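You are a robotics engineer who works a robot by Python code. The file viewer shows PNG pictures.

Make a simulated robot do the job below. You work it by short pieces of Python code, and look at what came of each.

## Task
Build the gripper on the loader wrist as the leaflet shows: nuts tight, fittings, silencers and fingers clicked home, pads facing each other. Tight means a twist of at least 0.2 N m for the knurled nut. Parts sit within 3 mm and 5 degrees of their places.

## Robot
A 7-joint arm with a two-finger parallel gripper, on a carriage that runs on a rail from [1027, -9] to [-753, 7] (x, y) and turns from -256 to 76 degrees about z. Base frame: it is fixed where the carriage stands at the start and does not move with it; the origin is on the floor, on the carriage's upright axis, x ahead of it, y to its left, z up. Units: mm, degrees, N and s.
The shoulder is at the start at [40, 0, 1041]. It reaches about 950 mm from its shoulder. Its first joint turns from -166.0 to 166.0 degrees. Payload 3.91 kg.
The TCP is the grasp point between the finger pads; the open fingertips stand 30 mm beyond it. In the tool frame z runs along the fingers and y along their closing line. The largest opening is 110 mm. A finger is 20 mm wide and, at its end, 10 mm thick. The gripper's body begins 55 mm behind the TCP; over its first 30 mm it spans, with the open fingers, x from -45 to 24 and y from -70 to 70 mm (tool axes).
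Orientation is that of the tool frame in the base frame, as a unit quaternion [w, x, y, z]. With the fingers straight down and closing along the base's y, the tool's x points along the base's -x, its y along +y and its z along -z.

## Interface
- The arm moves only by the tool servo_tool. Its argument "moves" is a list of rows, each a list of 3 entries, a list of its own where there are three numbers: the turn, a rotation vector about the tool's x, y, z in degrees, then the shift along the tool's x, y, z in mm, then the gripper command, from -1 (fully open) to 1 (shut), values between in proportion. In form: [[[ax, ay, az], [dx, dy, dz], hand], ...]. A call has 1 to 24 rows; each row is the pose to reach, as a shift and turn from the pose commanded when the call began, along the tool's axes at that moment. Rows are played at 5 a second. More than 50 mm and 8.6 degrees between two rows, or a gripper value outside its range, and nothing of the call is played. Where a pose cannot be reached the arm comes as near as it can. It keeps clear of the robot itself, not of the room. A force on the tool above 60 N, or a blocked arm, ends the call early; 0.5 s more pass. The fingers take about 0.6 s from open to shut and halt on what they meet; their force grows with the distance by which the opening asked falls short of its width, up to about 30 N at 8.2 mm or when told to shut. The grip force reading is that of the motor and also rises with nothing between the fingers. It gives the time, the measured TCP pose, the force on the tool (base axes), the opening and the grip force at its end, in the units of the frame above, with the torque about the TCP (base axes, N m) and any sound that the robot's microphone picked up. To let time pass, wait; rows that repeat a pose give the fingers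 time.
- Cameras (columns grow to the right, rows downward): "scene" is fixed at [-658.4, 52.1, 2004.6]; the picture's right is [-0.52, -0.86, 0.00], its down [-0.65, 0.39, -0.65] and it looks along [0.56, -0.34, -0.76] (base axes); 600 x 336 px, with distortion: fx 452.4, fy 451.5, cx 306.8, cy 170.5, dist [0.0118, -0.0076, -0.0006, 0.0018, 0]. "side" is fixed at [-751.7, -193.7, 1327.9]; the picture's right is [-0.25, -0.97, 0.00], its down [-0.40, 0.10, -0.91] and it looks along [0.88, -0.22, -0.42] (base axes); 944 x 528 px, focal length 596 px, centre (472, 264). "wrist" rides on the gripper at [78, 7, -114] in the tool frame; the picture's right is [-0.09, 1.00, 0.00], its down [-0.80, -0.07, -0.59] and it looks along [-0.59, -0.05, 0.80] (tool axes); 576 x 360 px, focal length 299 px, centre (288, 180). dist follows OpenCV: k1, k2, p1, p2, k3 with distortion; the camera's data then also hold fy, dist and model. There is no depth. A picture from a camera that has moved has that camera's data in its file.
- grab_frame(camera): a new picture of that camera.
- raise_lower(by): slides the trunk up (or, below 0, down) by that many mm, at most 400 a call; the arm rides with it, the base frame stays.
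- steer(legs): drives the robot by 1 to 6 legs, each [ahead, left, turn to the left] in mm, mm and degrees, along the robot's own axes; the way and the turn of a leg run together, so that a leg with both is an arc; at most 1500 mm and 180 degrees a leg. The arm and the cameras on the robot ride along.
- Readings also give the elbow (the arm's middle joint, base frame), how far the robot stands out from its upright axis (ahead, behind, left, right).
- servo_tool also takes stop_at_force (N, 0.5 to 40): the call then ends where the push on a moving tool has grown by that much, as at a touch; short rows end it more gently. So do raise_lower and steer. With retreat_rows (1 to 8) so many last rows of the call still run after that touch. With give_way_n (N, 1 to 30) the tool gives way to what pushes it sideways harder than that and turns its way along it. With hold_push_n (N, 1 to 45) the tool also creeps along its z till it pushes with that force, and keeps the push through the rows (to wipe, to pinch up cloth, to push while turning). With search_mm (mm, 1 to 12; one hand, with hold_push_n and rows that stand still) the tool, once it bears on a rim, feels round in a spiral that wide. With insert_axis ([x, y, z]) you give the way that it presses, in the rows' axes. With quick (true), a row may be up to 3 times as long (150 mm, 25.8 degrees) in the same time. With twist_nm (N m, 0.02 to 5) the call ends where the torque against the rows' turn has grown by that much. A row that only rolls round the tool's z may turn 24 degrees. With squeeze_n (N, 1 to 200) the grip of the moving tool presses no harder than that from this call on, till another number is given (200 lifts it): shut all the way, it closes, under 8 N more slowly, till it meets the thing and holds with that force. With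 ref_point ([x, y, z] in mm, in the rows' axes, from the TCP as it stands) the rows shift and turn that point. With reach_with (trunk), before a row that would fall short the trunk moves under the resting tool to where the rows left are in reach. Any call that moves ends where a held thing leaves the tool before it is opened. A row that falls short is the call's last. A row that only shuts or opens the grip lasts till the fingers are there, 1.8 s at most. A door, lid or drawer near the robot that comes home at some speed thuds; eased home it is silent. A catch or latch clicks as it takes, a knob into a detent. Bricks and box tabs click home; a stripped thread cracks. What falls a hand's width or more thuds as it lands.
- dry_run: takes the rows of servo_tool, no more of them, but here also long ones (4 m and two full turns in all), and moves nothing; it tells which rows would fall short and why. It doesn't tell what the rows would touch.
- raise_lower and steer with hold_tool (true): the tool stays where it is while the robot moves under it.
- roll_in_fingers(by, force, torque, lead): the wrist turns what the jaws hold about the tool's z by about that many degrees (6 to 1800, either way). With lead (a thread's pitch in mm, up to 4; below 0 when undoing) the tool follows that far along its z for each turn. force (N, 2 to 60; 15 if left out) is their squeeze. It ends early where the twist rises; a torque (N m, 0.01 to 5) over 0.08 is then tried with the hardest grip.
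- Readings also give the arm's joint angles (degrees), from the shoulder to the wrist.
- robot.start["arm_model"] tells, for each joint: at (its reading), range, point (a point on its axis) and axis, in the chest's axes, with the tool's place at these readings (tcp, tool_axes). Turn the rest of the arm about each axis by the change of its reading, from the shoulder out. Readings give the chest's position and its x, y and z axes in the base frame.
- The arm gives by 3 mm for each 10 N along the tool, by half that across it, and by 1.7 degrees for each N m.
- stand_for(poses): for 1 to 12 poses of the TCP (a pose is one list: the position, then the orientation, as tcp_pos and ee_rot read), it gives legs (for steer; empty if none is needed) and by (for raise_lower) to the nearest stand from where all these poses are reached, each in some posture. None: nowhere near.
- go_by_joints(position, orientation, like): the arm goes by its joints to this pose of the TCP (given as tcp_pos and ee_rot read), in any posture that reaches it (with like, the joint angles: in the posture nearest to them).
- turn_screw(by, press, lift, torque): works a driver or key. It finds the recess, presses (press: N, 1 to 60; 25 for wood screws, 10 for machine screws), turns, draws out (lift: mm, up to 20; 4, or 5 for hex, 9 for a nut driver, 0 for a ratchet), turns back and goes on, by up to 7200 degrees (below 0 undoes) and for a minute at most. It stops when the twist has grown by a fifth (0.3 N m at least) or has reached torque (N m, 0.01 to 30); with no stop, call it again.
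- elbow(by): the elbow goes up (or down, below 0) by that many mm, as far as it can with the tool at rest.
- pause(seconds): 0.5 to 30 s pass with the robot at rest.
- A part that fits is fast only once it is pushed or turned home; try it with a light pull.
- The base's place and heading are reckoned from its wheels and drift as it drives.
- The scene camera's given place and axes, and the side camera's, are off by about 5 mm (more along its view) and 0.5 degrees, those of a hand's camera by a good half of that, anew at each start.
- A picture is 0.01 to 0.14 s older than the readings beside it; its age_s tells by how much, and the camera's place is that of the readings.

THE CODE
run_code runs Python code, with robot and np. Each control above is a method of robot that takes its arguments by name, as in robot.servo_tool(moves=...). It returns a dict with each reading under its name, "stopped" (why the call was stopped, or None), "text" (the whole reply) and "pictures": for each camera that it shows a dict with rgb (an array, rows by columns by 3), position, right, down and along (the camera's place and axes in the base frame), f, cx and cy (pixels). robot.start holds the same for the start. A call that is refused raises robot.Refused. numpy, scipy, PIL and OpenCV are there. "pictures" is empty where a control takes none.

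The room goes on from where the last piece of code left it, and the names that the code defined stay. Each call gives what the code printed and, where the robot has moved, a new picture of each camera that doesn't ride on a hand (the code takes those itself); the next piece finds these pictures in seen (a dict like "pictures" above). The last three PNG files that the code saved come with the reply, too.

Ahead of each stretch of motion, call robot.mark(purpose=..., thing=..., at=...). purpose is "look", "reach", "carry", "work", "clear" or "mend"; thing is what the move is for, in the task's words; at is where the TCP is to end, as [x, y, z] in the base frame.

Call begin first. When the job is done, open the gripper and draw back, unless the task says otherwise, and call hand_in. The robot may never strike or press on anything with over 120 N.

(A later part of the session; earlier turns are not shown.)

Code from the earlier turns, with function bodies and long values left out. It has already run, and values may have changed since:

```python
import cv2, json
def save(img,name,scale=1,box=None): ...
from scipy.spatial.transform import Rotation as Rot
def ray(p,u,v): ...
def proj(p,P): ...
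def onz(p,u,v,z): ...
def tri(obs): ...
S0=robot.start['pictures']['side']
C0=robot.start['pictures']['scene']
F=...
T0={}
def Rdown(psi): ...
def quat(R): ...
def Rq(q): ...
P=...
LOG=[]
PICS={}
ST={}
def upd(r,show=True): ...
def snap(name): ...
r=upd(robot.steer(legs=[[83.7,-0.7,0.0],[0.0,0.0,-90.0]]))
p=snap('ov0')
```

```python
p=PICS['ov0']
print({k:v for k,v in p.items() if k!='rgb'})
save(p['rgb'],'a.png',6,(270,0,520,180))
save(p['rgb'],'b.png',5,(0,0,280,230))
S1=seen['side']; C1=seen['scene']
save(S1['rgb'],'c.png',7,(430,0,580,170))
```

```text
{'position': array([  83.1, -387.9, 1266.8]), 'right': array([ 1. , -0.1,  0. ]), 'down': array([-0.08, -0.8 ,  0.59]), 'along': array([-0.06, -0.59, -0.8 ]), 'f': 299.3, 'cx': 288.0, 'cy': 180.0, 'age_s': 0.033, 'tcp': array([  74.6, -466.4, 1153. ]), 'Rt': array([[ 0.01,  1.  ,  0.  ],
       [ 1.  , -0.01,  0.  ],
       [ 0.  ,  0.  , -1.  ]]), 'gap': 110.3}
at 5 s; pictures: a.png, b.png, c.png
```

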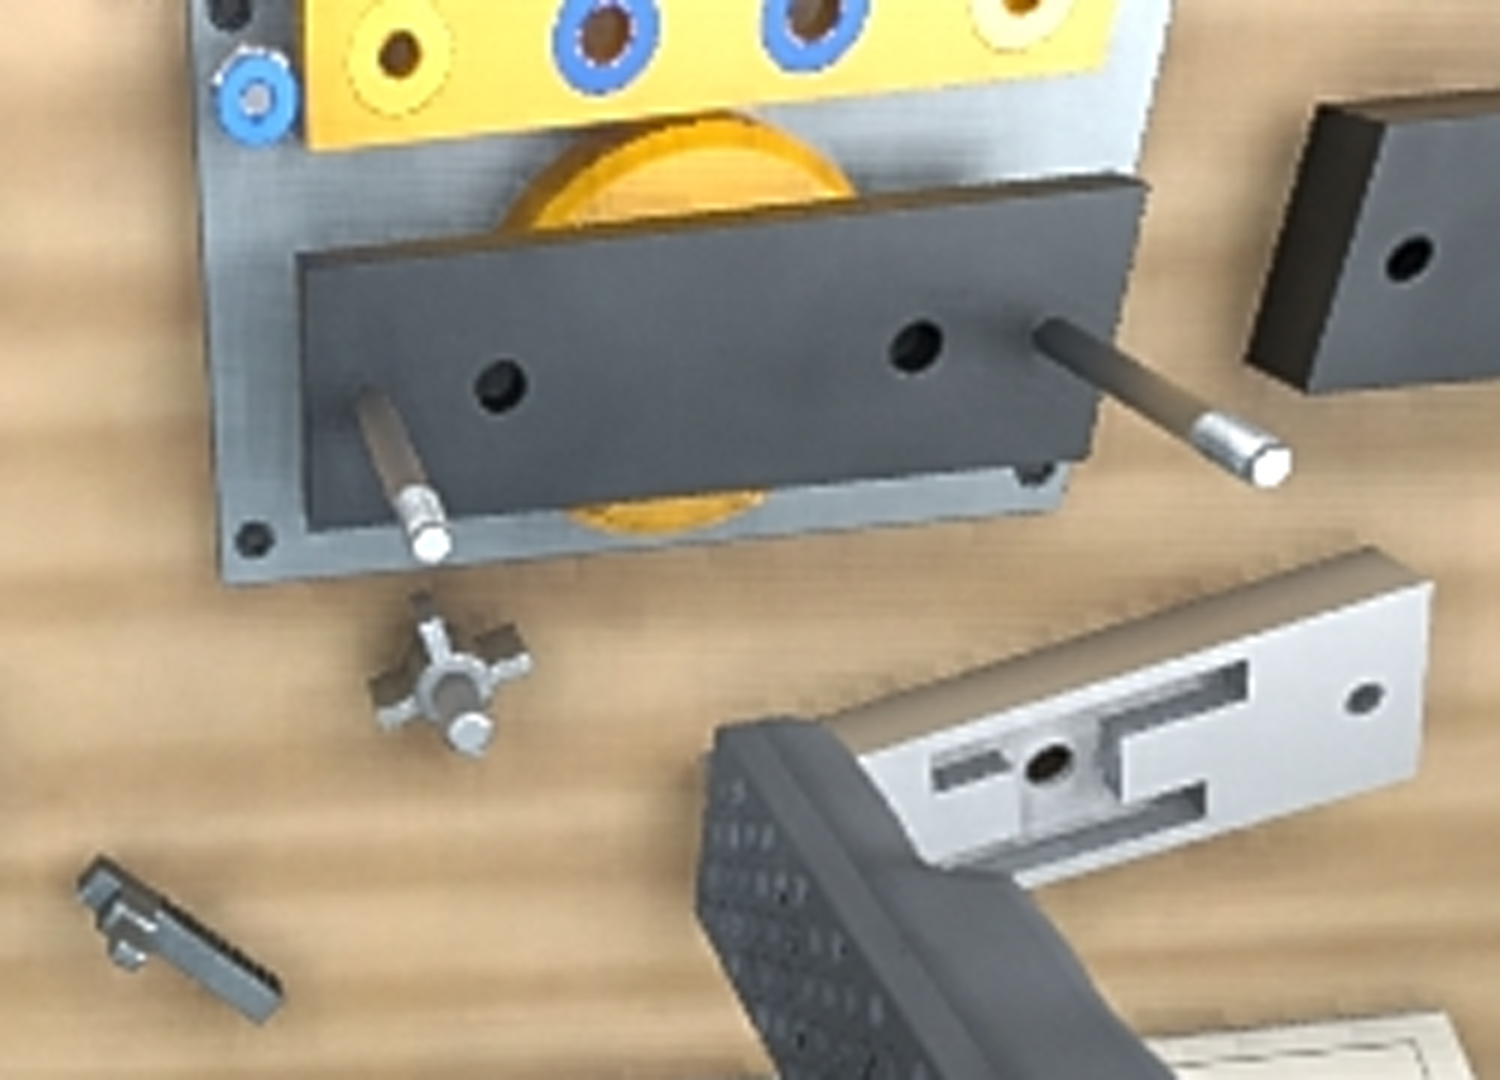

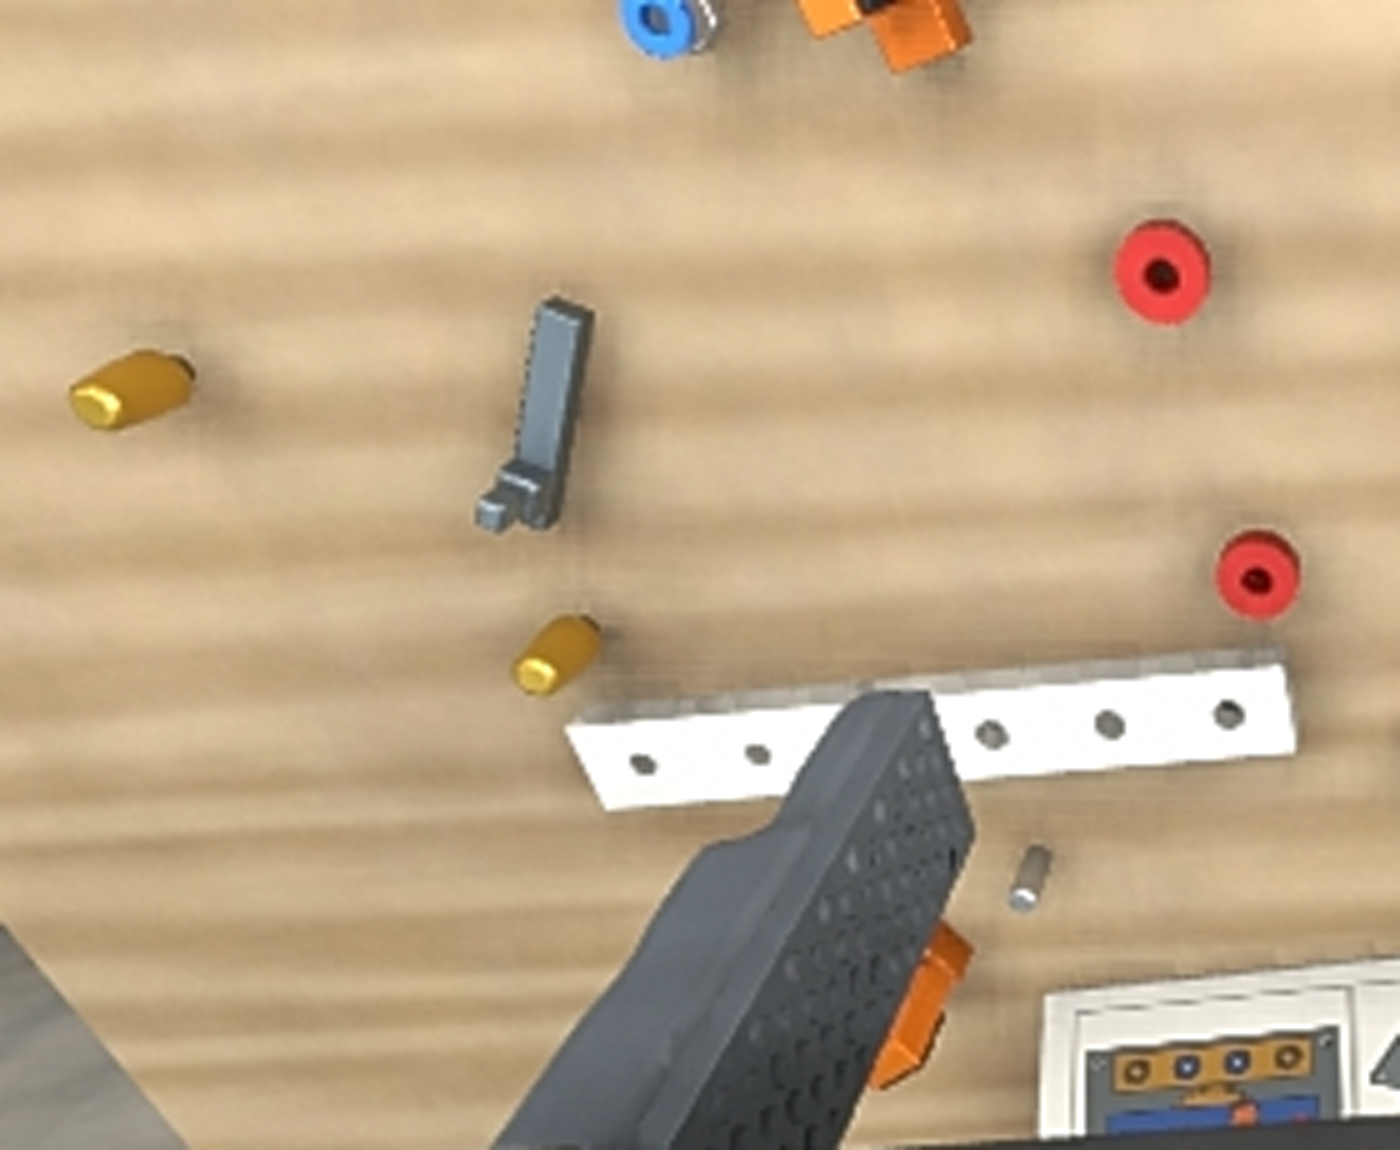

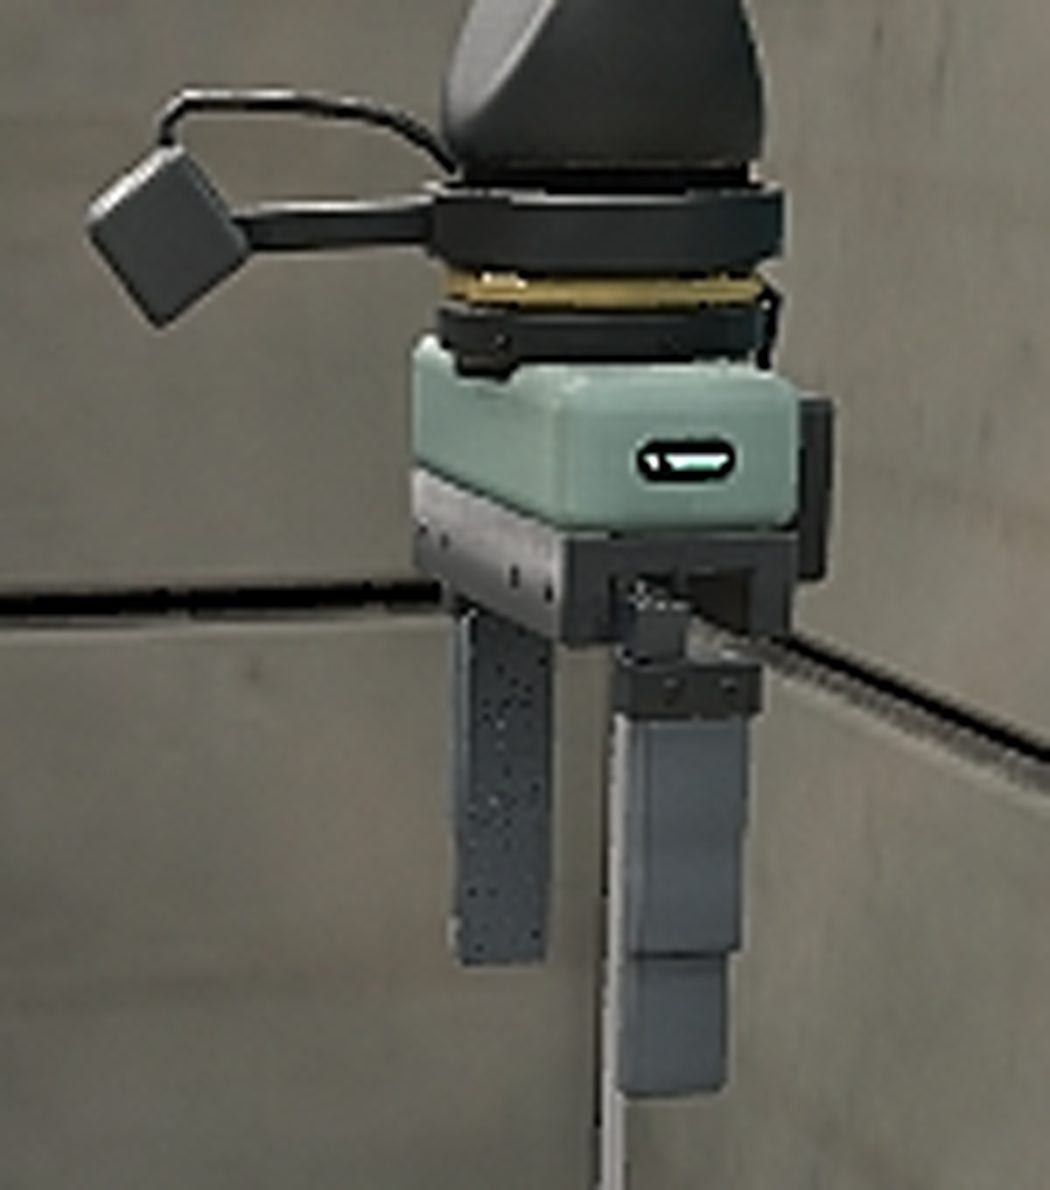

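```python
from scipy.optimize import least_squares
from scipy.ndimage import map_coordinates, gaussian_filter
OBS={}  # (picname, pointname) -> (u,v)
PICS['S0']=S0; PICS['C0']=C0
for k,(a,b) in F.items():
    if k in ('fing1top','fing2top','rack2peg','rack1peg'): continue
    OBS[('S0',k)]=(390+a[0]/4,190+a[1]/4); OBS[('C0',k)]=(220+b[0]/6,80+b[1]/6)
for k,(X,Y) in {'fit1':(255,97),'port4':(399,55),'port3':(605,33),'port2':(814,16),'dowelholeB':(500,386),'dowelholeA':(916,346),'studB_top':(431,541),'studA_top':(1271,466),'baseholeNR':(254,538),'blk_h2':(1409,258),'gry_h1':(1364,698),'rotor':(470,733)}.items():
    OBS[('ov0',k)]=(270+X/6,Y/6)
for k,(X,Y) in {'fit2':(657,20),'nut1':(1162,274),'nut2':(1256,580),'sil2':(94,408),'sil1':(535,676),'wh6':(643,764),'wh1':(1229,714),'dowel2':(1022,900)}.items():
    OBS[('ov0',k)]=(X/5,Y/5)
CAL={'W':np.zeros(6),'S0':np.zeros(6),'C0':np.zeros(6)}
def corr(p,d):
    # d: rotvec (deg) in camera axes, shift (mm) in camera axes
    A=np.stack([p['right'],p['down'],p['along']],1)
    U,_,Vt=np.linalg.svd(A); A=U@Vt
    A2=A@Rot.from_rotvec(np.radians(d[:3])).as_matrix()
    q=dict(p); q['position']=np.array(p['position'])+A@d[3:6]; q['right'],q['down'],q['along']=A2.T
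    return q
def ckey(n): return 'S0' if n.startswith('S') else 'C0' if n.startswith('C') else 'W'
def cam(n): return corr(PICS[n],CAL[ckey(n)])
PT=dict(T0); POSE={}
def BA(verbose=True,extra=None):
    names=sorted({k for _,k in OBS if sum(1 for (_,kk) in OBS if kk==k)>=2})
    pics=sorted({n for n,_ in OBS}); wp=[n for n in pics if ckey(n)=='W']
    for k in names:
        if k not in PT: PT[k]=tri([(cam(n),*OBS[(n,kk)]) for (n,kk) in OBS if kk==k])[0]
    idx={k:i for i,k in enumerate(names)}
    by={n:[k for (nn,k) in OBS if nn==n and k in idx] for n in pics}
    x0=np.concatenate([CAL['W'],CAL['S0'],CAL['C0']]+[POSE.get(n,np.zeros(6)) for n in wp]+[PT[k] for k in names])
    o=18+6*len(wp)
    def res(x,det=False):
        c={'W':x[:6],'S0':x[6:12],'C0':x[12:18]}; P=x[o:].reshape(-1,3); out=[]; D={}
        for n in pics:
            if not by[n]: continue
            d=c[ckey(n)]
            if n in wp: d=d+x[18+6*wp.index(n):24+6*wp.index(n)]
            e=proj(corr(PICS[n],d),P[[idx[k] for k in by[n]]])-np.array([OBS[(n,k)] for k in by[n]])
            D[n]=e; out.append(e.ravel()/(0.25 if ckey(n)=='W' else 0.4))
        out.append(x[:6]/np.array([.3]*3+[2.5]*3)); out.append(x[6:12]/np.array([.7]*3+[8]*3)); out.append(x[12:18]/np.array([.7]*3+[8]*3))
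        out.append((x[18:o].reshape(-1,6)/np.array([.05]*3+[.15]*3)).ravel())
        if extra: out.append(extra(c,{k:P[i] for k,i in idx.items()}))
        return D if det else np.concatenate(out)
    s=least_squares(res,x0,loss='soft_l1',f_scale=2.0)
    x=s.x; CAL['W'],CAL['S0'],CAL['C0']=x[:6].copy(),x[6:12].copy(),x[12:18].copy()
    for i,n in enumerate(wp): POSE[n]=x[18+6*i:24+6*i].copy()
    for k,i in idx.items(): PT[k]=x[o+3*i:o+3*i+3].copy()
    cov=np.linalg.inv(s.jac.T@s.jac); sd=np.sqrt(np.diag(cov))
    if verbose:
        print('W',CAL['W'],'sd',sd[:6]); print('S',CAL['S0'],'C',CAL['C0'])
        D=res(x,True)
        for n,e in D.items():
            print(n,'rms %.2f'%np.sqrt((e**2).mean()),[(k,ee.round(1).tolist()) for k,ee in zip(by[n],e) if np.hypot(*ee)>0.8], POSE.get(n,''))
    return {k:sd[o+3*i:o+3*i+3] for k,i in idx.items()}
sd=BA()
for k in sd: print(k,PT[k].round(1),sd[k].round(1))
# fingertip corners in tool frame
p=PICS['ov0']
for nm,(u,v),y in [('L front',(930/5,692/5),-55.15),('L back',(974/5,835/5),-55.15),('R front',(270+717/6,730/6),55.15),('R back',(270+696/6,905/6),55.15)]:
    o,d=ray(p,u,v); o=p['Rt'].T@(o-p['tcp']); d=p['Rt'].T@d
    print(nm,o+d*(y-o[1])/d[1], o+d*(30-o[2])/d[2])
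print(p['Rt'].T@(p['position']-p['tcp']))
```

```text
W [ 0.02 -0.03  0.12 -0.07 -0.84 -0.31] sd [0.26 0.25 0.24 2.46 2.44 2.41]
S [-0.17 -0.02 -0.14  7.53 -0.75  2.16] C [ 0.29  0.52  0.2   1.66 -1.97 -1.87]
C0 rms 0.16 [] 
S0 rms 0.14 [] 
ov0 rms 0.05 [] [ 0. -0.  0. -0. -0. -0.]
baseholeNL [ 104.7 -432.6  825. ] [4.4 3.5 4.8]
baseholeNR [ 104.1 -548.2  824.7] [3.3 3.6 4.5]
bearing [ 281.3 -371.7  823.3] [5.1 3.6 5.3]
blk_h1 [ 503.2 -508.8  843.4] [6.9 4.3 6.1]
blk_h2 [ 358.2 -504.5  843.7] [4.8 3.7 5.4]
blu_h1 [ 689.8 -489.2  823.3] [9.  4.9 7.2]
blu_h2 [ 563.6 -423.3  822.2] [7.4 4.3 6.5]
dowel1 [  74.2 -391.2  845.9] [4.1 3.3 4.6]
dowel2 [ -93.  -681.8  845.6] [3.3 3.9 4.3]
dowelholeA [ 244.3 -505.4  867.2] [3.8 3.5 4.7]
dowelholeB [ 156.4 -504.6  867.4] [3.3 3.4 4.3]
fit1 [ 107.6 -446.1  855.6] [3.2 3.2 4.2]
fit2 [-109.3 -411.9  848.6] [3.1 3.2 4. ]
gry_h1 [ 382.6 -612.3  841.1] [5.3 4.4 5.6]
gry_h2 [ 242.9 -647.2  842.3] [5.2 4.4 5.4]
nut1 [  -3.3 -485.5  832.3] [3.1 3.3 4.2]
nut2 [   6.9 -577.1  833.1] [3.2 3.6 4.3]
pinion [ 126.  -377.4  826.1] [4.3 3.4 4.8]
port1 [ 262.8 -443.3  845.6] [4.9 3.6 5.1]
port2 [ 221.6 -444.2  846. ] [3.6 3.3 4.6]
port3 [ 179.8 -443.1  845.6] [3.4 3.3 4.5]
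port4 [ 137.9 -442.6  846.6] [3.3 3.3 4.4]
rotor [ 152.5 -588.4  861.8] [3.4 3.7 4.4]
sil1 [-216.4 -577.1  853.7] [3.3 3.6 4.1]
sil2 [-298.7 -485.1  854.3] [3.5 3.5 4.1]
studA_top [ 273.9 -506.3  953.6] [3.9 3.4 4.4]
studB_top [ 129.1 -504.4  954.6] [3.  3.1 3.8]
wh1 [ -10.3 -623.5  832.3] [3.3 3.7 4.3]
wh6 [-210.3 -621.8  832.8] [3.4 3.8 4.3]
yel_c [ 409.2 -395.7  824.6] [5.9 3.8 5.7]
yel_h1 [ 481.5 -390.4  823.7] [6.6 4.  6.1]
yel_h2 [ 336.2 -401.7  826.2] [5.4 3.7 5.4]
L front [  4.29 -55.15  32.11] [  5.37 -54.24  30.  ]
L back [-14.21 -55.15  31.33] [-13.36 -54.57  30.  ]
R front [ 4.68 55.15 31.98] [ 5.68 54.51 30.  ]
R back [-13.2   55.15  31.78] [-12.08  54.57  30.  ]
[  78.59    7.61 -113.8 ]
at 5 s; pictures: none, as the robot has not moved
```

```python
def hand(g): return float(np.clip(1-2*g/110.,-1,1))
ST['g']=110.
def curpsi():
    R=ST['R']; a=np.degrees(np.arctan2(R[1,0],R[0,0])); ref=ST.get('psi',90.)
    return a+360*np.round((ref-a)/360)
def plan(wps,vmax=42,acc=16,blend=35):
    # wps: list of (x,y,z,psi,gap[,v]); None keeps the value. returns absolute states, one per row
    q=[np.r_[ST['p'],curpsi(),ST['g']]]; V=[]
    for w_ in wps:
        a=q[-1].copy()
        for i in range(5):
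            if w_[i] is not None: a[i]=w_[i]
        q.append(a); V.append(w_[5] if len(w_)>5 else vmax)
    wt=np.array([1,1,1,4.,0.3]); Ls=[np.linalg.norm((q[i+1]-q[i])*wt)+1e-6 for i in range(len(V))]
    pts=[q[0]]; vv=[V[0]]
    for i in range(len(V)):
        end=q[i+1]
        if i<len(V)-1:
            b=min(blend,0.45*Ls[i],0.45*Ls[i+1]); end=q[i+1]+(q[i]-q[i+1])*b/Ls[i]; nx=q[i+1]+(q[i+2]-q[i+1])*b/Ls[i+1]
        a=pts[-1]
        for t in np.linspace(0,1,60)[1:]: pts.append(a+(end-a)*t); vv.append(V[i])
        if i<len(V)-1:
            for t in np.linspace(0,1,30)[1:]: pts.append((1-t)**2*end+2*t*(1-t)*q[i+1]+t*t*nx); vv.append(V[i]+(V[i+1]-V[i])*t)
    pts=np.array(pts); vv=np.array(vv,float); d=np.diff(pts,axis=0); ds=np.linalg.norm(d*wt,axis=1)+1e-9
    lim=1/np.maximum.reduce([np.linalg.norm(d[:,:3],axis=1)/ds/vv[1:],np.abs(d[:,3])/ds/8.2,np.full(len(ds),1/70.)])
    v=np.r_[0,np.minimum(lim,np.r_[lim[1:],0])]
    for i in range(len(ds)): v[i+1]=min(v[i+1],np.sqrt(v[i]**2+2*acc*ds[i]))
    for i in range(len(ds)-1,-1,-1): v[i]=min(v[i],np.sqrt(v[i+1]**2+2*acc*ds[i]))
    T=np.r_[0,np.cumsum(2*ds/(v[1:]+v[:-1]+1e-9))]; N=max(1,int(np.ceil(T[-1])))
    ts=np.linspace(0,T[-1],N+1)[1:]
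    return np.stack([np.interp(ts,T,pts[:,j]) for j in range(5)],1)
def torows(Q,p0=None,R0=None):
    p0=ST['p'] if p0 is None else p0; R0=ST['R'] if R0 is None else R0
    return [[np.degrees(Rot.from_matrix(R0.T@Rdown(q[3])).as_rotvec()).tolist(),(R0.T@(q[:3]-p0)).tolist(),hand(q[4])] for q in Q]
def go(wps,vmax=42,acc=16,blend=35,dry=False,**kw):
    Q=plan(wps,vmax,acc,blend)
    if dry:
        print(len(Q),'rows'); print(Q.round(1)); 
        print(robot.dry_run(moves=torows(Q[np.unique(np.linspace(0,len(Q)-1,min(24,len(Q))).round().astype(int))]))['text']); return
    n=int(np.ceil(len(Q)/24))
    for part in np.array_split(Q,n):
        r=robot.servo_tool(moves=torows(part),**kw); ST['g']=part[-1][4]; ST['psi']=part[-1][3]; upd(r)
        if r['stopped']: break
    print('   rows',len(Q),'err',(ST['p']-Q[-1][:3]).round(2),'dpsi %.2f'%(curpsi()-Q[-1][3]))
    return r
robot.mark(purpose='reach',thing='fitting',at=[108,-446,1005])
go([(108,-446,1005,90,40)])
p=snap('w1'); save(p['rgb'],'a.png',2.5)
```

```text
t 6.5 tcp [ 108.6 -445.2 1003.5] psi 90.32 tilt 0.32 F [-0.1, 0.2, -0.7] T [0.01, 0.0, 0.01] gap 40.0 gf 0.0 stop: None
   | joints allow a turn about the tool's z of: [170.0, -180.0]
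   rows 7 err [ 0.6  0.8 -1.5] dpsi 0.32
at 7 s; pictures: scene, side, a.png
```

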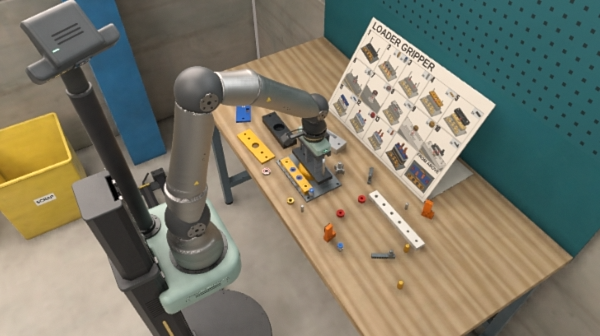

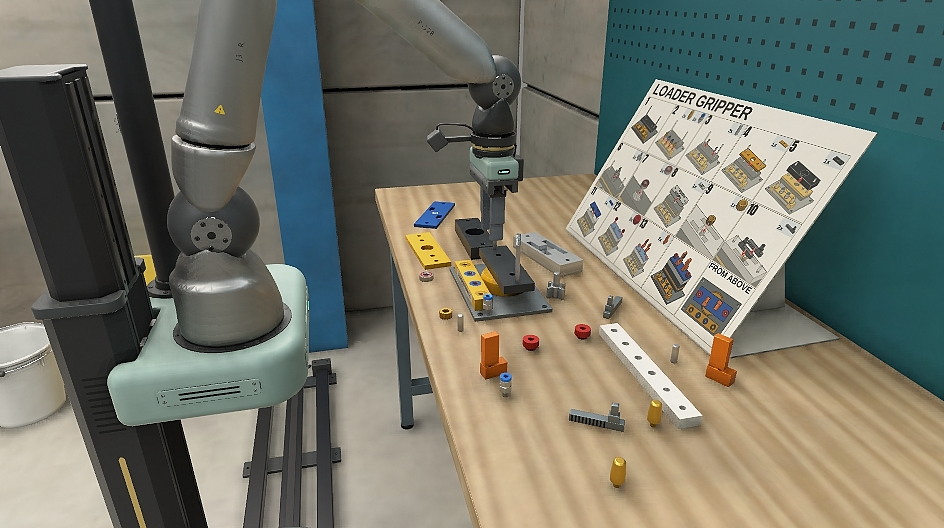

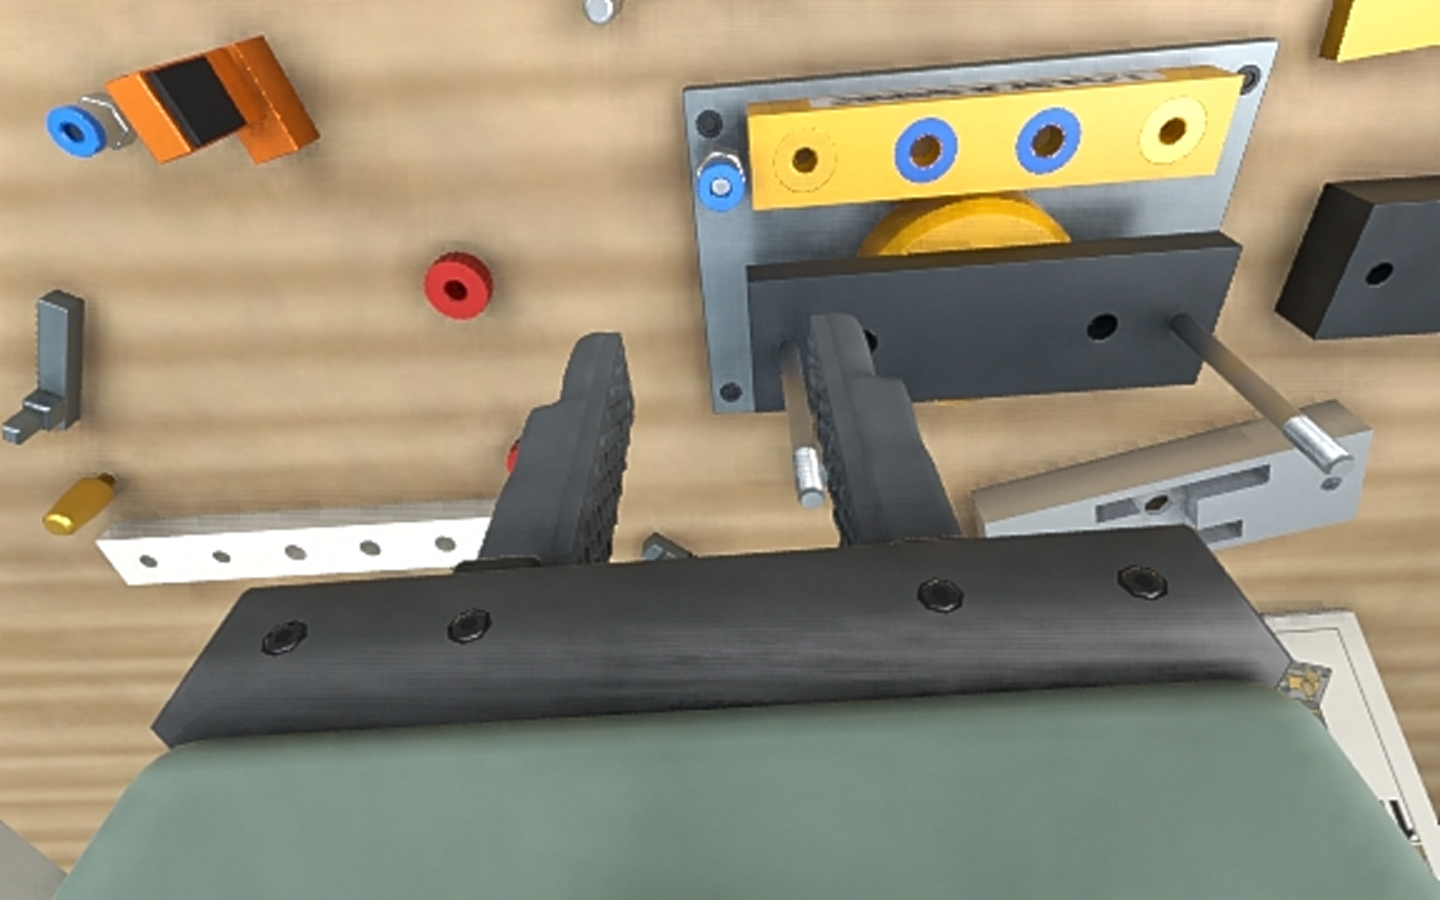

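```python
def sample(img,uv):
    f=img.astype(np.float32)
    return np.stack([map_coordinates(f[...,c],[uv[...,1]-0.5,uv[...,0]-0.5],order=3,mode='nearest') for c in range(3)],-1)
DBG=[]
def circfit(n,X,r,tol=None,uv=None,arc=(0,360),label='',fixr=False,c=None):
    c=cam(n) if c is None else c
    X=np.array(X,float)
    if uv is not None: X=onz(c,uv[0],uv[1],X[2])
    tol=tol or 0.45*r
    th=np.radians(np.linspace(arc[0],arc[1],48,endpoint=False)); U=np.stack([np.cos(th),np.sin(th),0*th],1)
    for it in range(3):
        t=tol if it==0 else tol*0.6
        rs=np.linspace(r-t,r+t,31)
        P=X+U[:,None,:]*rs[None,:,None]
        I=sample(c['rgb'],proj(c,P.reshape(-1,3)).reshape(len(th),-1,2))
        G=np.linalg.norm(np.gradient(I,axis=1),axis=2); j=G[:,1:-1].argmax(1)+1; ii=np.arange(len(th))
        a,b,d=G[ii,j-1],G[ii,j],G[ii,j+1]; off=np.clip(0.5*(a-d)/(a-2*b+d-1e-9),-1,1)
        E=X[:2]+U[:,:2]*(rs[j]+off*(rs[1]-rs[0]))[:,None]; wt=np.sqrt(np.minimum(b/np.median(b),1))
        r0=r
        s=least_squares(lambda x:wt*(np.linalg.norm(E-x[:2],axis=1)-(r0 if fixr else x[2])),[X[0],X[1],r],loss='cauchy',f_scale=0.15)
        X=np.r_[s.x[:2],X[2]]; r=r if fixr else s.x[2]
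    e=np.linalg.norm(E-X[:2],axis=1)-r; uvc=proj(c,X)[0]
    ring=proj(c,X+np.stack([np.cos(np.linspace(0,6.284,40)),np.sin(np.linspace(0,6.284,40)),np.zeros(40)],1)*r)
    h=int(max(8,np.abs(ring-uvc).max()*1.7)); S=200/(2*h); x0,y0=uvc-h
    g=np.stack(np.meshgrid(x0+(np.arange(200)+.5)/S,y0+(np.arange(200)+.5)/S),-1)
    t=np.clip(sample(c['rgb'],g),0,255).astype(np.uint8).copy()
    for q in ring[::2]: cv2.circle(t,tuple(((q-[x0,y0])*S-0.5).round().astype(int).tolist()),1,(0,255,0),-1)
    cv2.putText(t,n+' '+label,(2,12),0,0.45,(255,0,255),1); DBG.append(t)
    return X,r,uvc,np.median(np.abs(e))
def dbg(name='d.png',cols=7):
    if not DBG: return
    while len(DBG)%cols: DBG.append(np.zeros((200,200,3),np.uint8))
    save(np.vstack([np.hstack(DBG[i:i+cols]) for i in range(0,len(DBG),cols)]),name); DBG.clear()
RAD={'port1':3.6,'port4':3.6,'port2':10.5,'port3':10.5,'dowelholeA':4.3,'dowelholeB':4.3,'blk_h1':4.2,'blk_h2':4.2,'gry_h1':4.2,'gry_h2':4.2,'nut1':4.,'nut2':4.,'fit1':3.3,'fit2':3.3,'baseholeNL':4.5,'baseholeNR':4.5,'wh1':4.5,'wh6':4.,'dowel1':3.8,'dowel2':3.8,'yel_c':12,'yel_h1':4.2,'yel_h2':4.2,'studA_top':3.3,'studB_top':3.3}
def meas(n,keys,store=True,**kw):
    for k in keys:
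        uv=None
        if not isinstance(k,str): k,uv=k
        X,r,uvc,e=circfit(n,PT[k],RAD[k],uv=uv,label=k,**kw)
        if store: OBS[(n,k)]=tuple(uvc)
        print(n,k,X.round(2),'r %.2f e %.2f'%(r,e),'d',(X-PT[k])[:2].round(2))
meas('w1',['port1','port2','port3','port4','dowelholeA','blk_h2','nut1','fit1',('fit2',(73/2.5,130/2.5)),'baseholeNL','baseholeNR','wh1','wh6',('gry_h1',(1330/2.5,483/2.5))])
meas('ov0',['port4','dowelholeA','dowelholeB','blk_h2','nut1','nut2','fit1','fit2','baseholeNR','wh1','wh6','gry_h1'])
dbg()
p=PICS['w1']; save(p['rgb'],'a.png',8,(215,110,385,230))
```

```text
w1 port1 [ 264.92 -444.05  845.64] r 4.26 e 0.07 d [ 2.07 -0.72]
w1 port2 [ 223.12 -443.68  845.99] r 10.76 e 0.06 d [1.47 0.52]
w1 port3 [ 181.58 -443.37  845.62] r 10.78 e 0.11 d [ 1.8  -0.25]
w1 port4 [ 139.69 -442.54  846.59] r 4.29 e 0.09 d [1.84 0.05]
w1 dowelholeA [ 245.79 -505.62  867.15] r 5.27 e 0.08 d [ 1.52 -0.26]
w1 blk_h2 [ 359.17 -504.55  843.71] r 4.46 e 0.11 d [ 1.01 -0.03]
w1 nut1 [  -1.68 -485.37  832.32] r 4.47 e 0.12 d [1.64 0.09]
w1 fit1 [ 109.95 -446.25  855.62] r 2.80 e 0.11 d [ 2.36 -0.14]
w1 fit2 [-106.99 -411.57  848.61] r 3.06 e 0.14 d [2.27 0.3 ]
w1 baseholeNL [ 106.92 -432.66  825.02] r 4.86 e 0.06 d [ 2.24 -0.02]
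w1 baseholeNR [ 105.73 -548.38  824.73] r 4.99 e 0.09 d [ 1.67 -0.13]
w1 wh1 [ -11.77 -621.42  832.33] r 5.12 e 0.50 d [-1.43  2.06]
w1 wh6 [-208.37 -621.46  832.83] r 4.25 e 0.12 d [1.94 0.36]
w1 gry_h1 [ 383.81 -612.47  841.12] r 4.20 e 0.21 d [ 1.2  -0.22]
ov0 port4 [ 138.01 -442.72  846.59] r 4.24 e 0.11 d [ 0.16 -0.12]
ov0 dowelholeA [ 244.41 -505.68  867.15] r 5.26 e 0.09 d [ 0.14 -0.32]
ov0 dowelholeB [ 156.67 -504.81  867.45] r 5.37 e 0.14 d [ 0.23 -0.17]
ov0 blk_h2 [ 358.3  -504.68  843.71] r 4.59 e 0.11 d [ 0.14 -0.17]
ov0 nut1 [  -3.48 -486.09  832.32] r 4.66 e 0.14 d [-0.16 -0.63]
ov0 nut2 [   7.31 -577.51  833.12] r 4.45 e 0.11 d [ 0.4  -0.41]
ov0 fit1 [ 107.95 -446.57  855.62] r 2.70 e 0.06 d [ 0.36 -0.46]
ov0 fit2 [-109.77 -411.71  848.61] r 3.36 e 0.11 d [-0.52  0.15]
ov0 baseholeNR [ 104.04 -548.67  824.73] r 4.76 e 0.13 d [-0.03 -0.42]
ov0 wh1 [ -10.42 -624.12  832.33] r 5.16 e 0.12 d [-0.08 -0.64]
ov0 wh6 [-210.54 -622.35  832.83] r 4.18 e 0.06 d [-0.23 -0.52]
ov0 gry_h1 [ 382.91 -612.52  841.12] r 4.22 e 0.12 d [ 0.3  -0.26]
at 7 s; pictures: d.png, a.png
```

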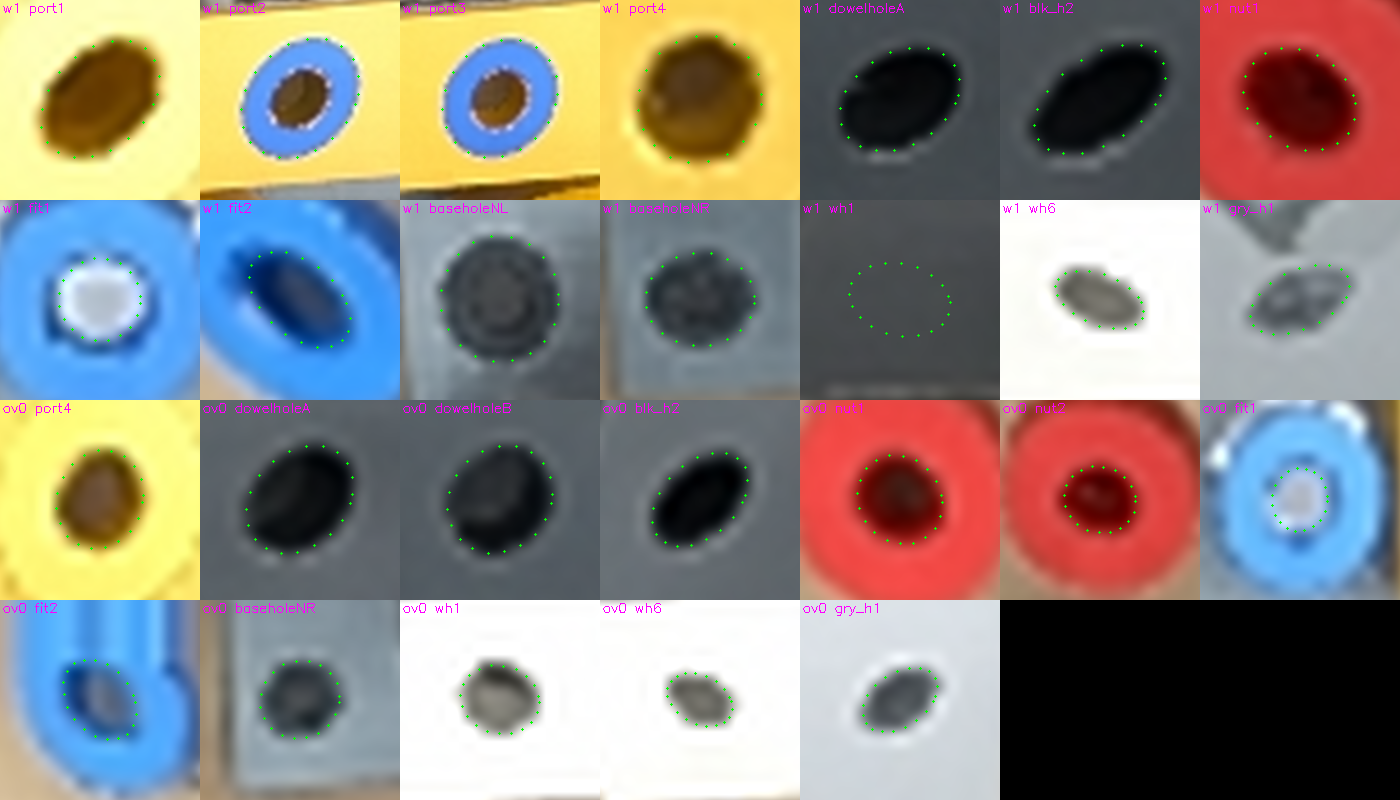

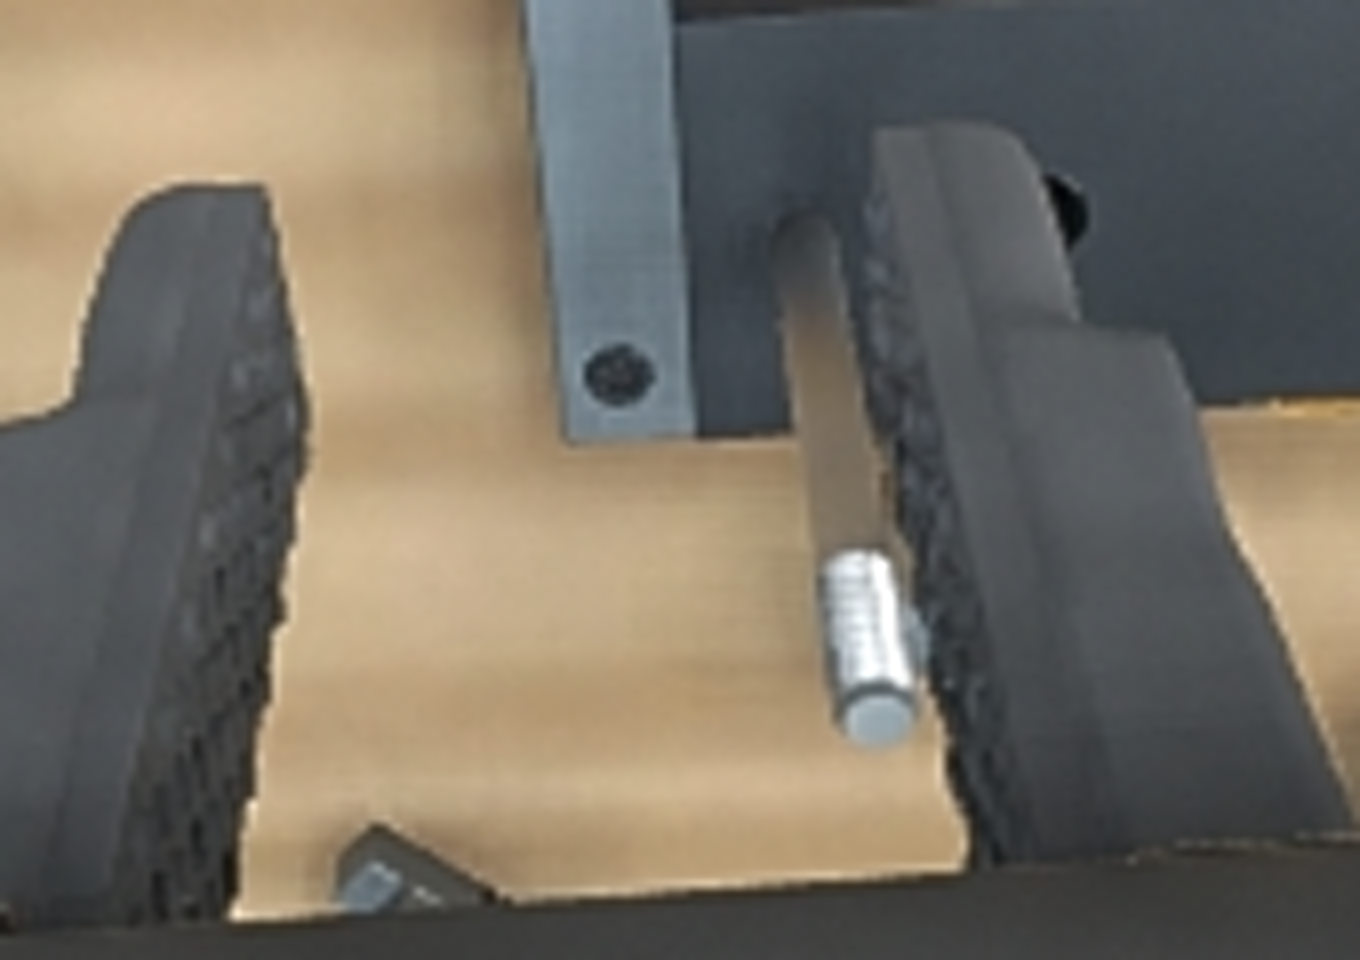

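```python
del OBS[('w1','wh1')]
RAD['fit1']=RAD['fit2']=7.5
meas('w1',['fit1'],arc=(150,390),tol=1.5); meas('ov0',['fit1'],arc=(150,390),tol=1.5)
meas('w1',['fit2'],arc=(100,300),tol=1.5,fixr=True)
OBS[('w1','studB_top')]=(215+880/8,110+720/8); OBS[('w1','studA_top')]=(1340/2.5,465/2.5)
meas('w1',['studB_top','studA_top'],store=False)
TIP=[('ov0',(930/5,692/5),1,-1),('ov0',(974/5,835/5),-1,-1),('ov0',(270+717/6,730/6),1,1),('ov0',(270+696/6,905/6),-1,1),
     ('w1',(215+265/8,110+186/8),1,-1),('w1',(215+308/8,110+410/8),-1,-1),('w1',(215+876/8,110+129/8),1,1)]
def tipres(c,P):
    out=[]
    for n,uv,sx,sy in TIP:
        p=PICS[n]; X=p['tcp']+p['Rt']@np.array([9.1*sx,sy*p['gap']/2,30])
        out.append((proj(corr(p,c['W']),X)[0]-uv)/0.8)
    return np.concatenate(out)
sd=BA(extra=tipres); print(tipres(CAL,None).reshape(-1,2)*0.8)
for k in sd: print(k,PT[k].round(1),sd[k].round(1))
dbg()
save(S0['rgb'],'a.png',14,(440,280,530,345))
save(S0['rgb'],'b.png',14,(470,320,530,405))
```

```text
w1 fit1 [ 106.71 -446.74  855.62] r 6.29 e 0.35 d [-0.88 -0.63]
ov0 fit1 [ 108.31 -446.7   855.62] r 7.83 e 0.11 d [ 0.73 -0.59]
w1 fit2 [-107.76 -411.73  848.61] r 7.50 e 0.13 d [1.5  0.14]
w1 studB_top [ 130.23 -504.35  954.58] r 3.60 e 0.20 d [1.14 0.05]
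w1 studA_top [ 274.77 -506.57  953.58] r 3.91 e 0.21 d [ 0.89 -0.3 ]
W [-0.01  0.26  0.35 -1.61 -2.83 -3.89] sd [0.14 0.17 0.15 0.54 0.44 0.66]
S [ 0.07  0.06 -0.06  2.67  2.18 -1.08] C [ 0.49  0.46  0.37 -0.2   2.19 -7.47]
C0 rms 0.16 [] 
S0 rms 0.16 [] 
ov0 rms 0.36 [('fit1', [-2.1, 0.0])] [0.01 0.01 0.03 0.05 0.01 0.02]
w1 rms 0.13 [] [-0.01 -0.01 -0.02 -0.05 -0.01 -0.02]
[[ 0.    0.76]
 [ 0.32 -0.33]
 [ 0.66  0.17]
 [ 0.53  0.46]
 [-0.21 -0.76]
 [-0.11 -0.3 ]
 [-1.77 -0.11]]
baseholeNL [ 107.3 -429.6  825.1] [0.6 0.7 1.3]
baseholeNR [ 106.1 -545.9  825.1] [0.7 0.8 1.3]
bearing [ 284.3 -368.7  824.5] [3.4 1.3 2.5]
blk_h1 [ 506.6 -506.7  845.6] [4.5 2.1 3. ]
blk_h2 [ 361.7 -502.3  844.8] [1.4 1.1 1.8]
blu_h1 [ 694.  -487.3  826.3] [6.  2.7 3.7]
blu_h2 [ 567.5 -421.1  824.5] [4.9 2.1 3.2]
dowel1 [  76.3 -387.9  846.2] [2.7 1.2 2.2]
dowel2 [ -92.  -679.3  845.1] [1.1 1.3 1.5]
dowelholeA [ 246.7 -502.8  868.4] [0.8 0.8 1.4]
dowelholeB [ 158.5 -501.9  868.3] [0.7 0.7 1.4]
fit1 [ 107.4 -443.   857.9] [0.5 0.6 1.3]
fit2 [-108.2 -408.3  848.2] [0.8 1.  1.2]
gry_h1 [ 386.2 -610.7  842.7] [1.6 1.4 1.9]
gry_h2 [ 245.1 -645.1  843.5] [3.5 2.  2.6]
nut1 [  -1.8 -482.6  832.2] [0.6 0.8 1.2]
nut2 [   8.8 -574.7  833. ] [0.8 0.9 1.4]
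pinion [ 128.4 -374.2  826.6] [2.9 1.2 2.3]
port1 [ 266.3 -441.1  846.4] [1.  0.8 1.7]
port2 [ 224.2 -440.9  846.6] [0.7 0.7 1.5]
port3 [ 182.1 -440.1  846.6] [0.6 0.7 1.4]
port4 [ 140.1 -439.5  847.1] [0.5 0.6 1.3]
rotor [ 154.4 -585.8  862.6] [0.8 0.9 1.4]
sil1 [-215.5 -574.   852.6] [1.1 1.4 1.5]
sil2 [-297.8 -481.7  852.6] [1.2 1.5 1.5]
studA_top [ 275.8 -503.6  954.9] [0.8 0.8 1.1]
studB_top [ 130.4 -501.2  956.8] [0.4 0.7 1. ]
wh1 [  -8.9 -621.2  832.4] [0.9 1.1 1.4]
wh6 [-209.4 -619.1  831.7] [1.2 1.4 1.5]
yel_c [ 412.6 -393.   826.3] [3.9 1.6 2.7]
yel_h1 [ 485.2 -387.8  825.7] [4.3 1.8 2.9]
yel_h2 [ 339.3 -398.9  827.6] [3.6 1.5 2.5]
at 7 s; pictures: d.png, a.png, b.png
```

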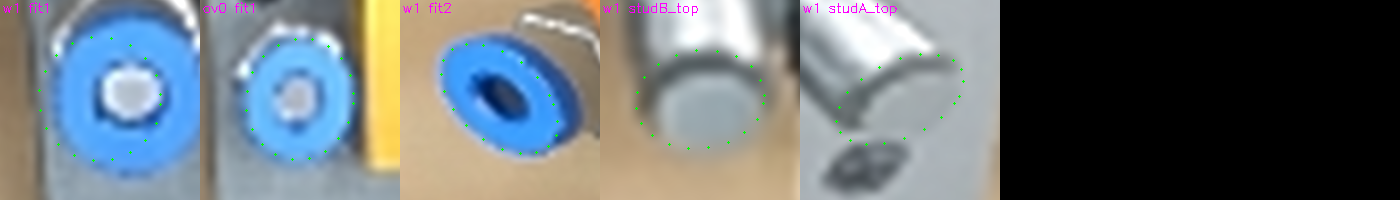

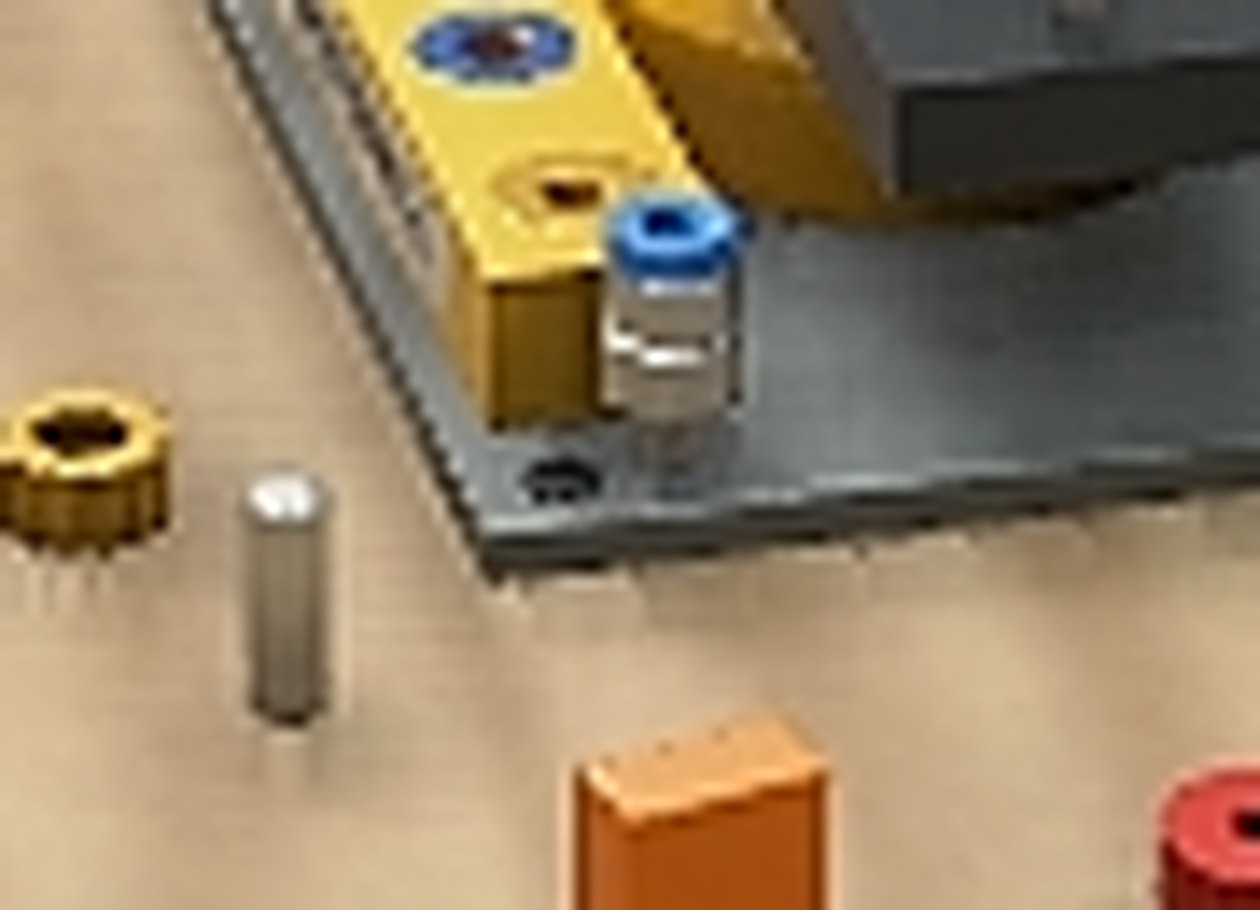

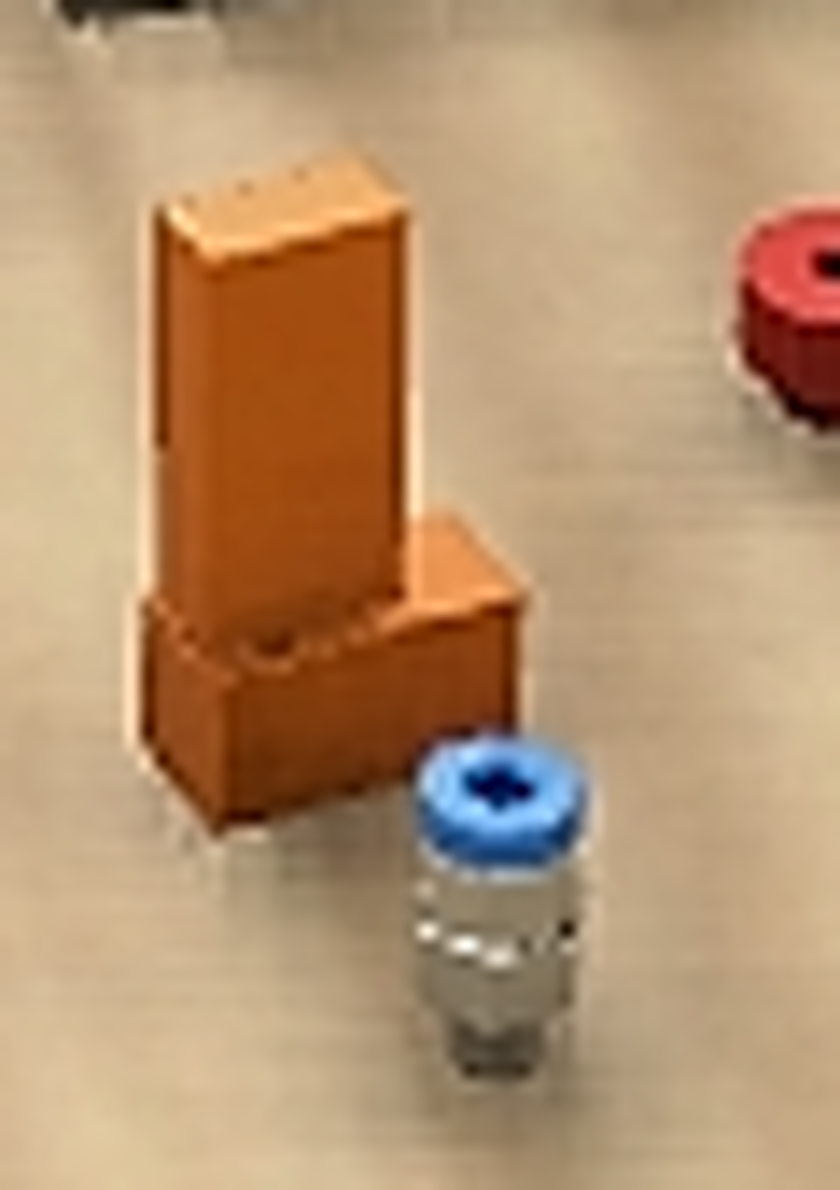

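```python
RAD['fit1']=RAD['fit2']=7.8
meas('w1',[('fit1',(721/2.5,187/2.5))],arc=(150,390),tol=1.0)
OBS.pop(('w1','fit2')); 
sd=BA(extra=tipres,verbose=False); print(CAL['W'],PT['fit1'],PT['port2'],PT['port3'],PT['studB_top'])
X=PT['fit1']
robot.mark(purpose='reach',thing='fitting',at=[float(X[0]),float(X[1]),878])
go([(X[0],X[1],906,90,28)])
p=snap('w2'); save(p['rgb'],'a.png',2.5)
meas('w2',['fit1'],arc=(150,390),tol=1.5)
meas('w2',['port1','port2','port3','port4','baseholeNL'])
dbg()
```

```text
w1 fit1 [ 110.61 -443.22  857.92] r 7.72 e 0.21 d [ 3.22 -0.2 ]
[-0.02  0.34  0.38 -1.86 -2.84 -3.89] [ 110.55 -443.79  855.93] [ 224.49 -440.93  846.59] [ 182.35 -440.14  846.66] [ 130.46 -501.19  956.87]
t 8.2 tcp [ 110.8 -444.1  907.6] psi 89.84 tilt 0.26 F [-0.7, -0.6, 0.1] T [0.0, 0.02, -0.01] gap 27.9 gf 0.0 stop: None
   | joints allow a turn about the tool's z of: [230.0, -230.0]
   rows 5 err [ 0.25 -0.31  1.6 ] dpsi -0.16
w2 fit1 [ 111.93 -444.57  855.93] r 7.73 e 0.30 d [ 1.38 -0.77]
w2 port1 [ 265.42 -440.51  846.41] r 4.40 e 0.06 d [-1.24  0.57]
w2 port2 [ 223.03 -440.16  846.59] r 11.01 e 0.08 d [-1.46  0.77]
w2 port3 [ 180.64 -439.66  846.66] r 10.97 e 0.08 d [-1.71  0.48]
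w2 port4 [ 138.31 -438.8   847.21] r 4.35 e 0.07 d [-2.02  0.67]
w2 baseholeNL [ 105.45 -428.93  825.2 ] r 4.94 e 0.05 d [-2.1   0.65]
at 8 s; pictures: scene, side, a.png, d.png
```

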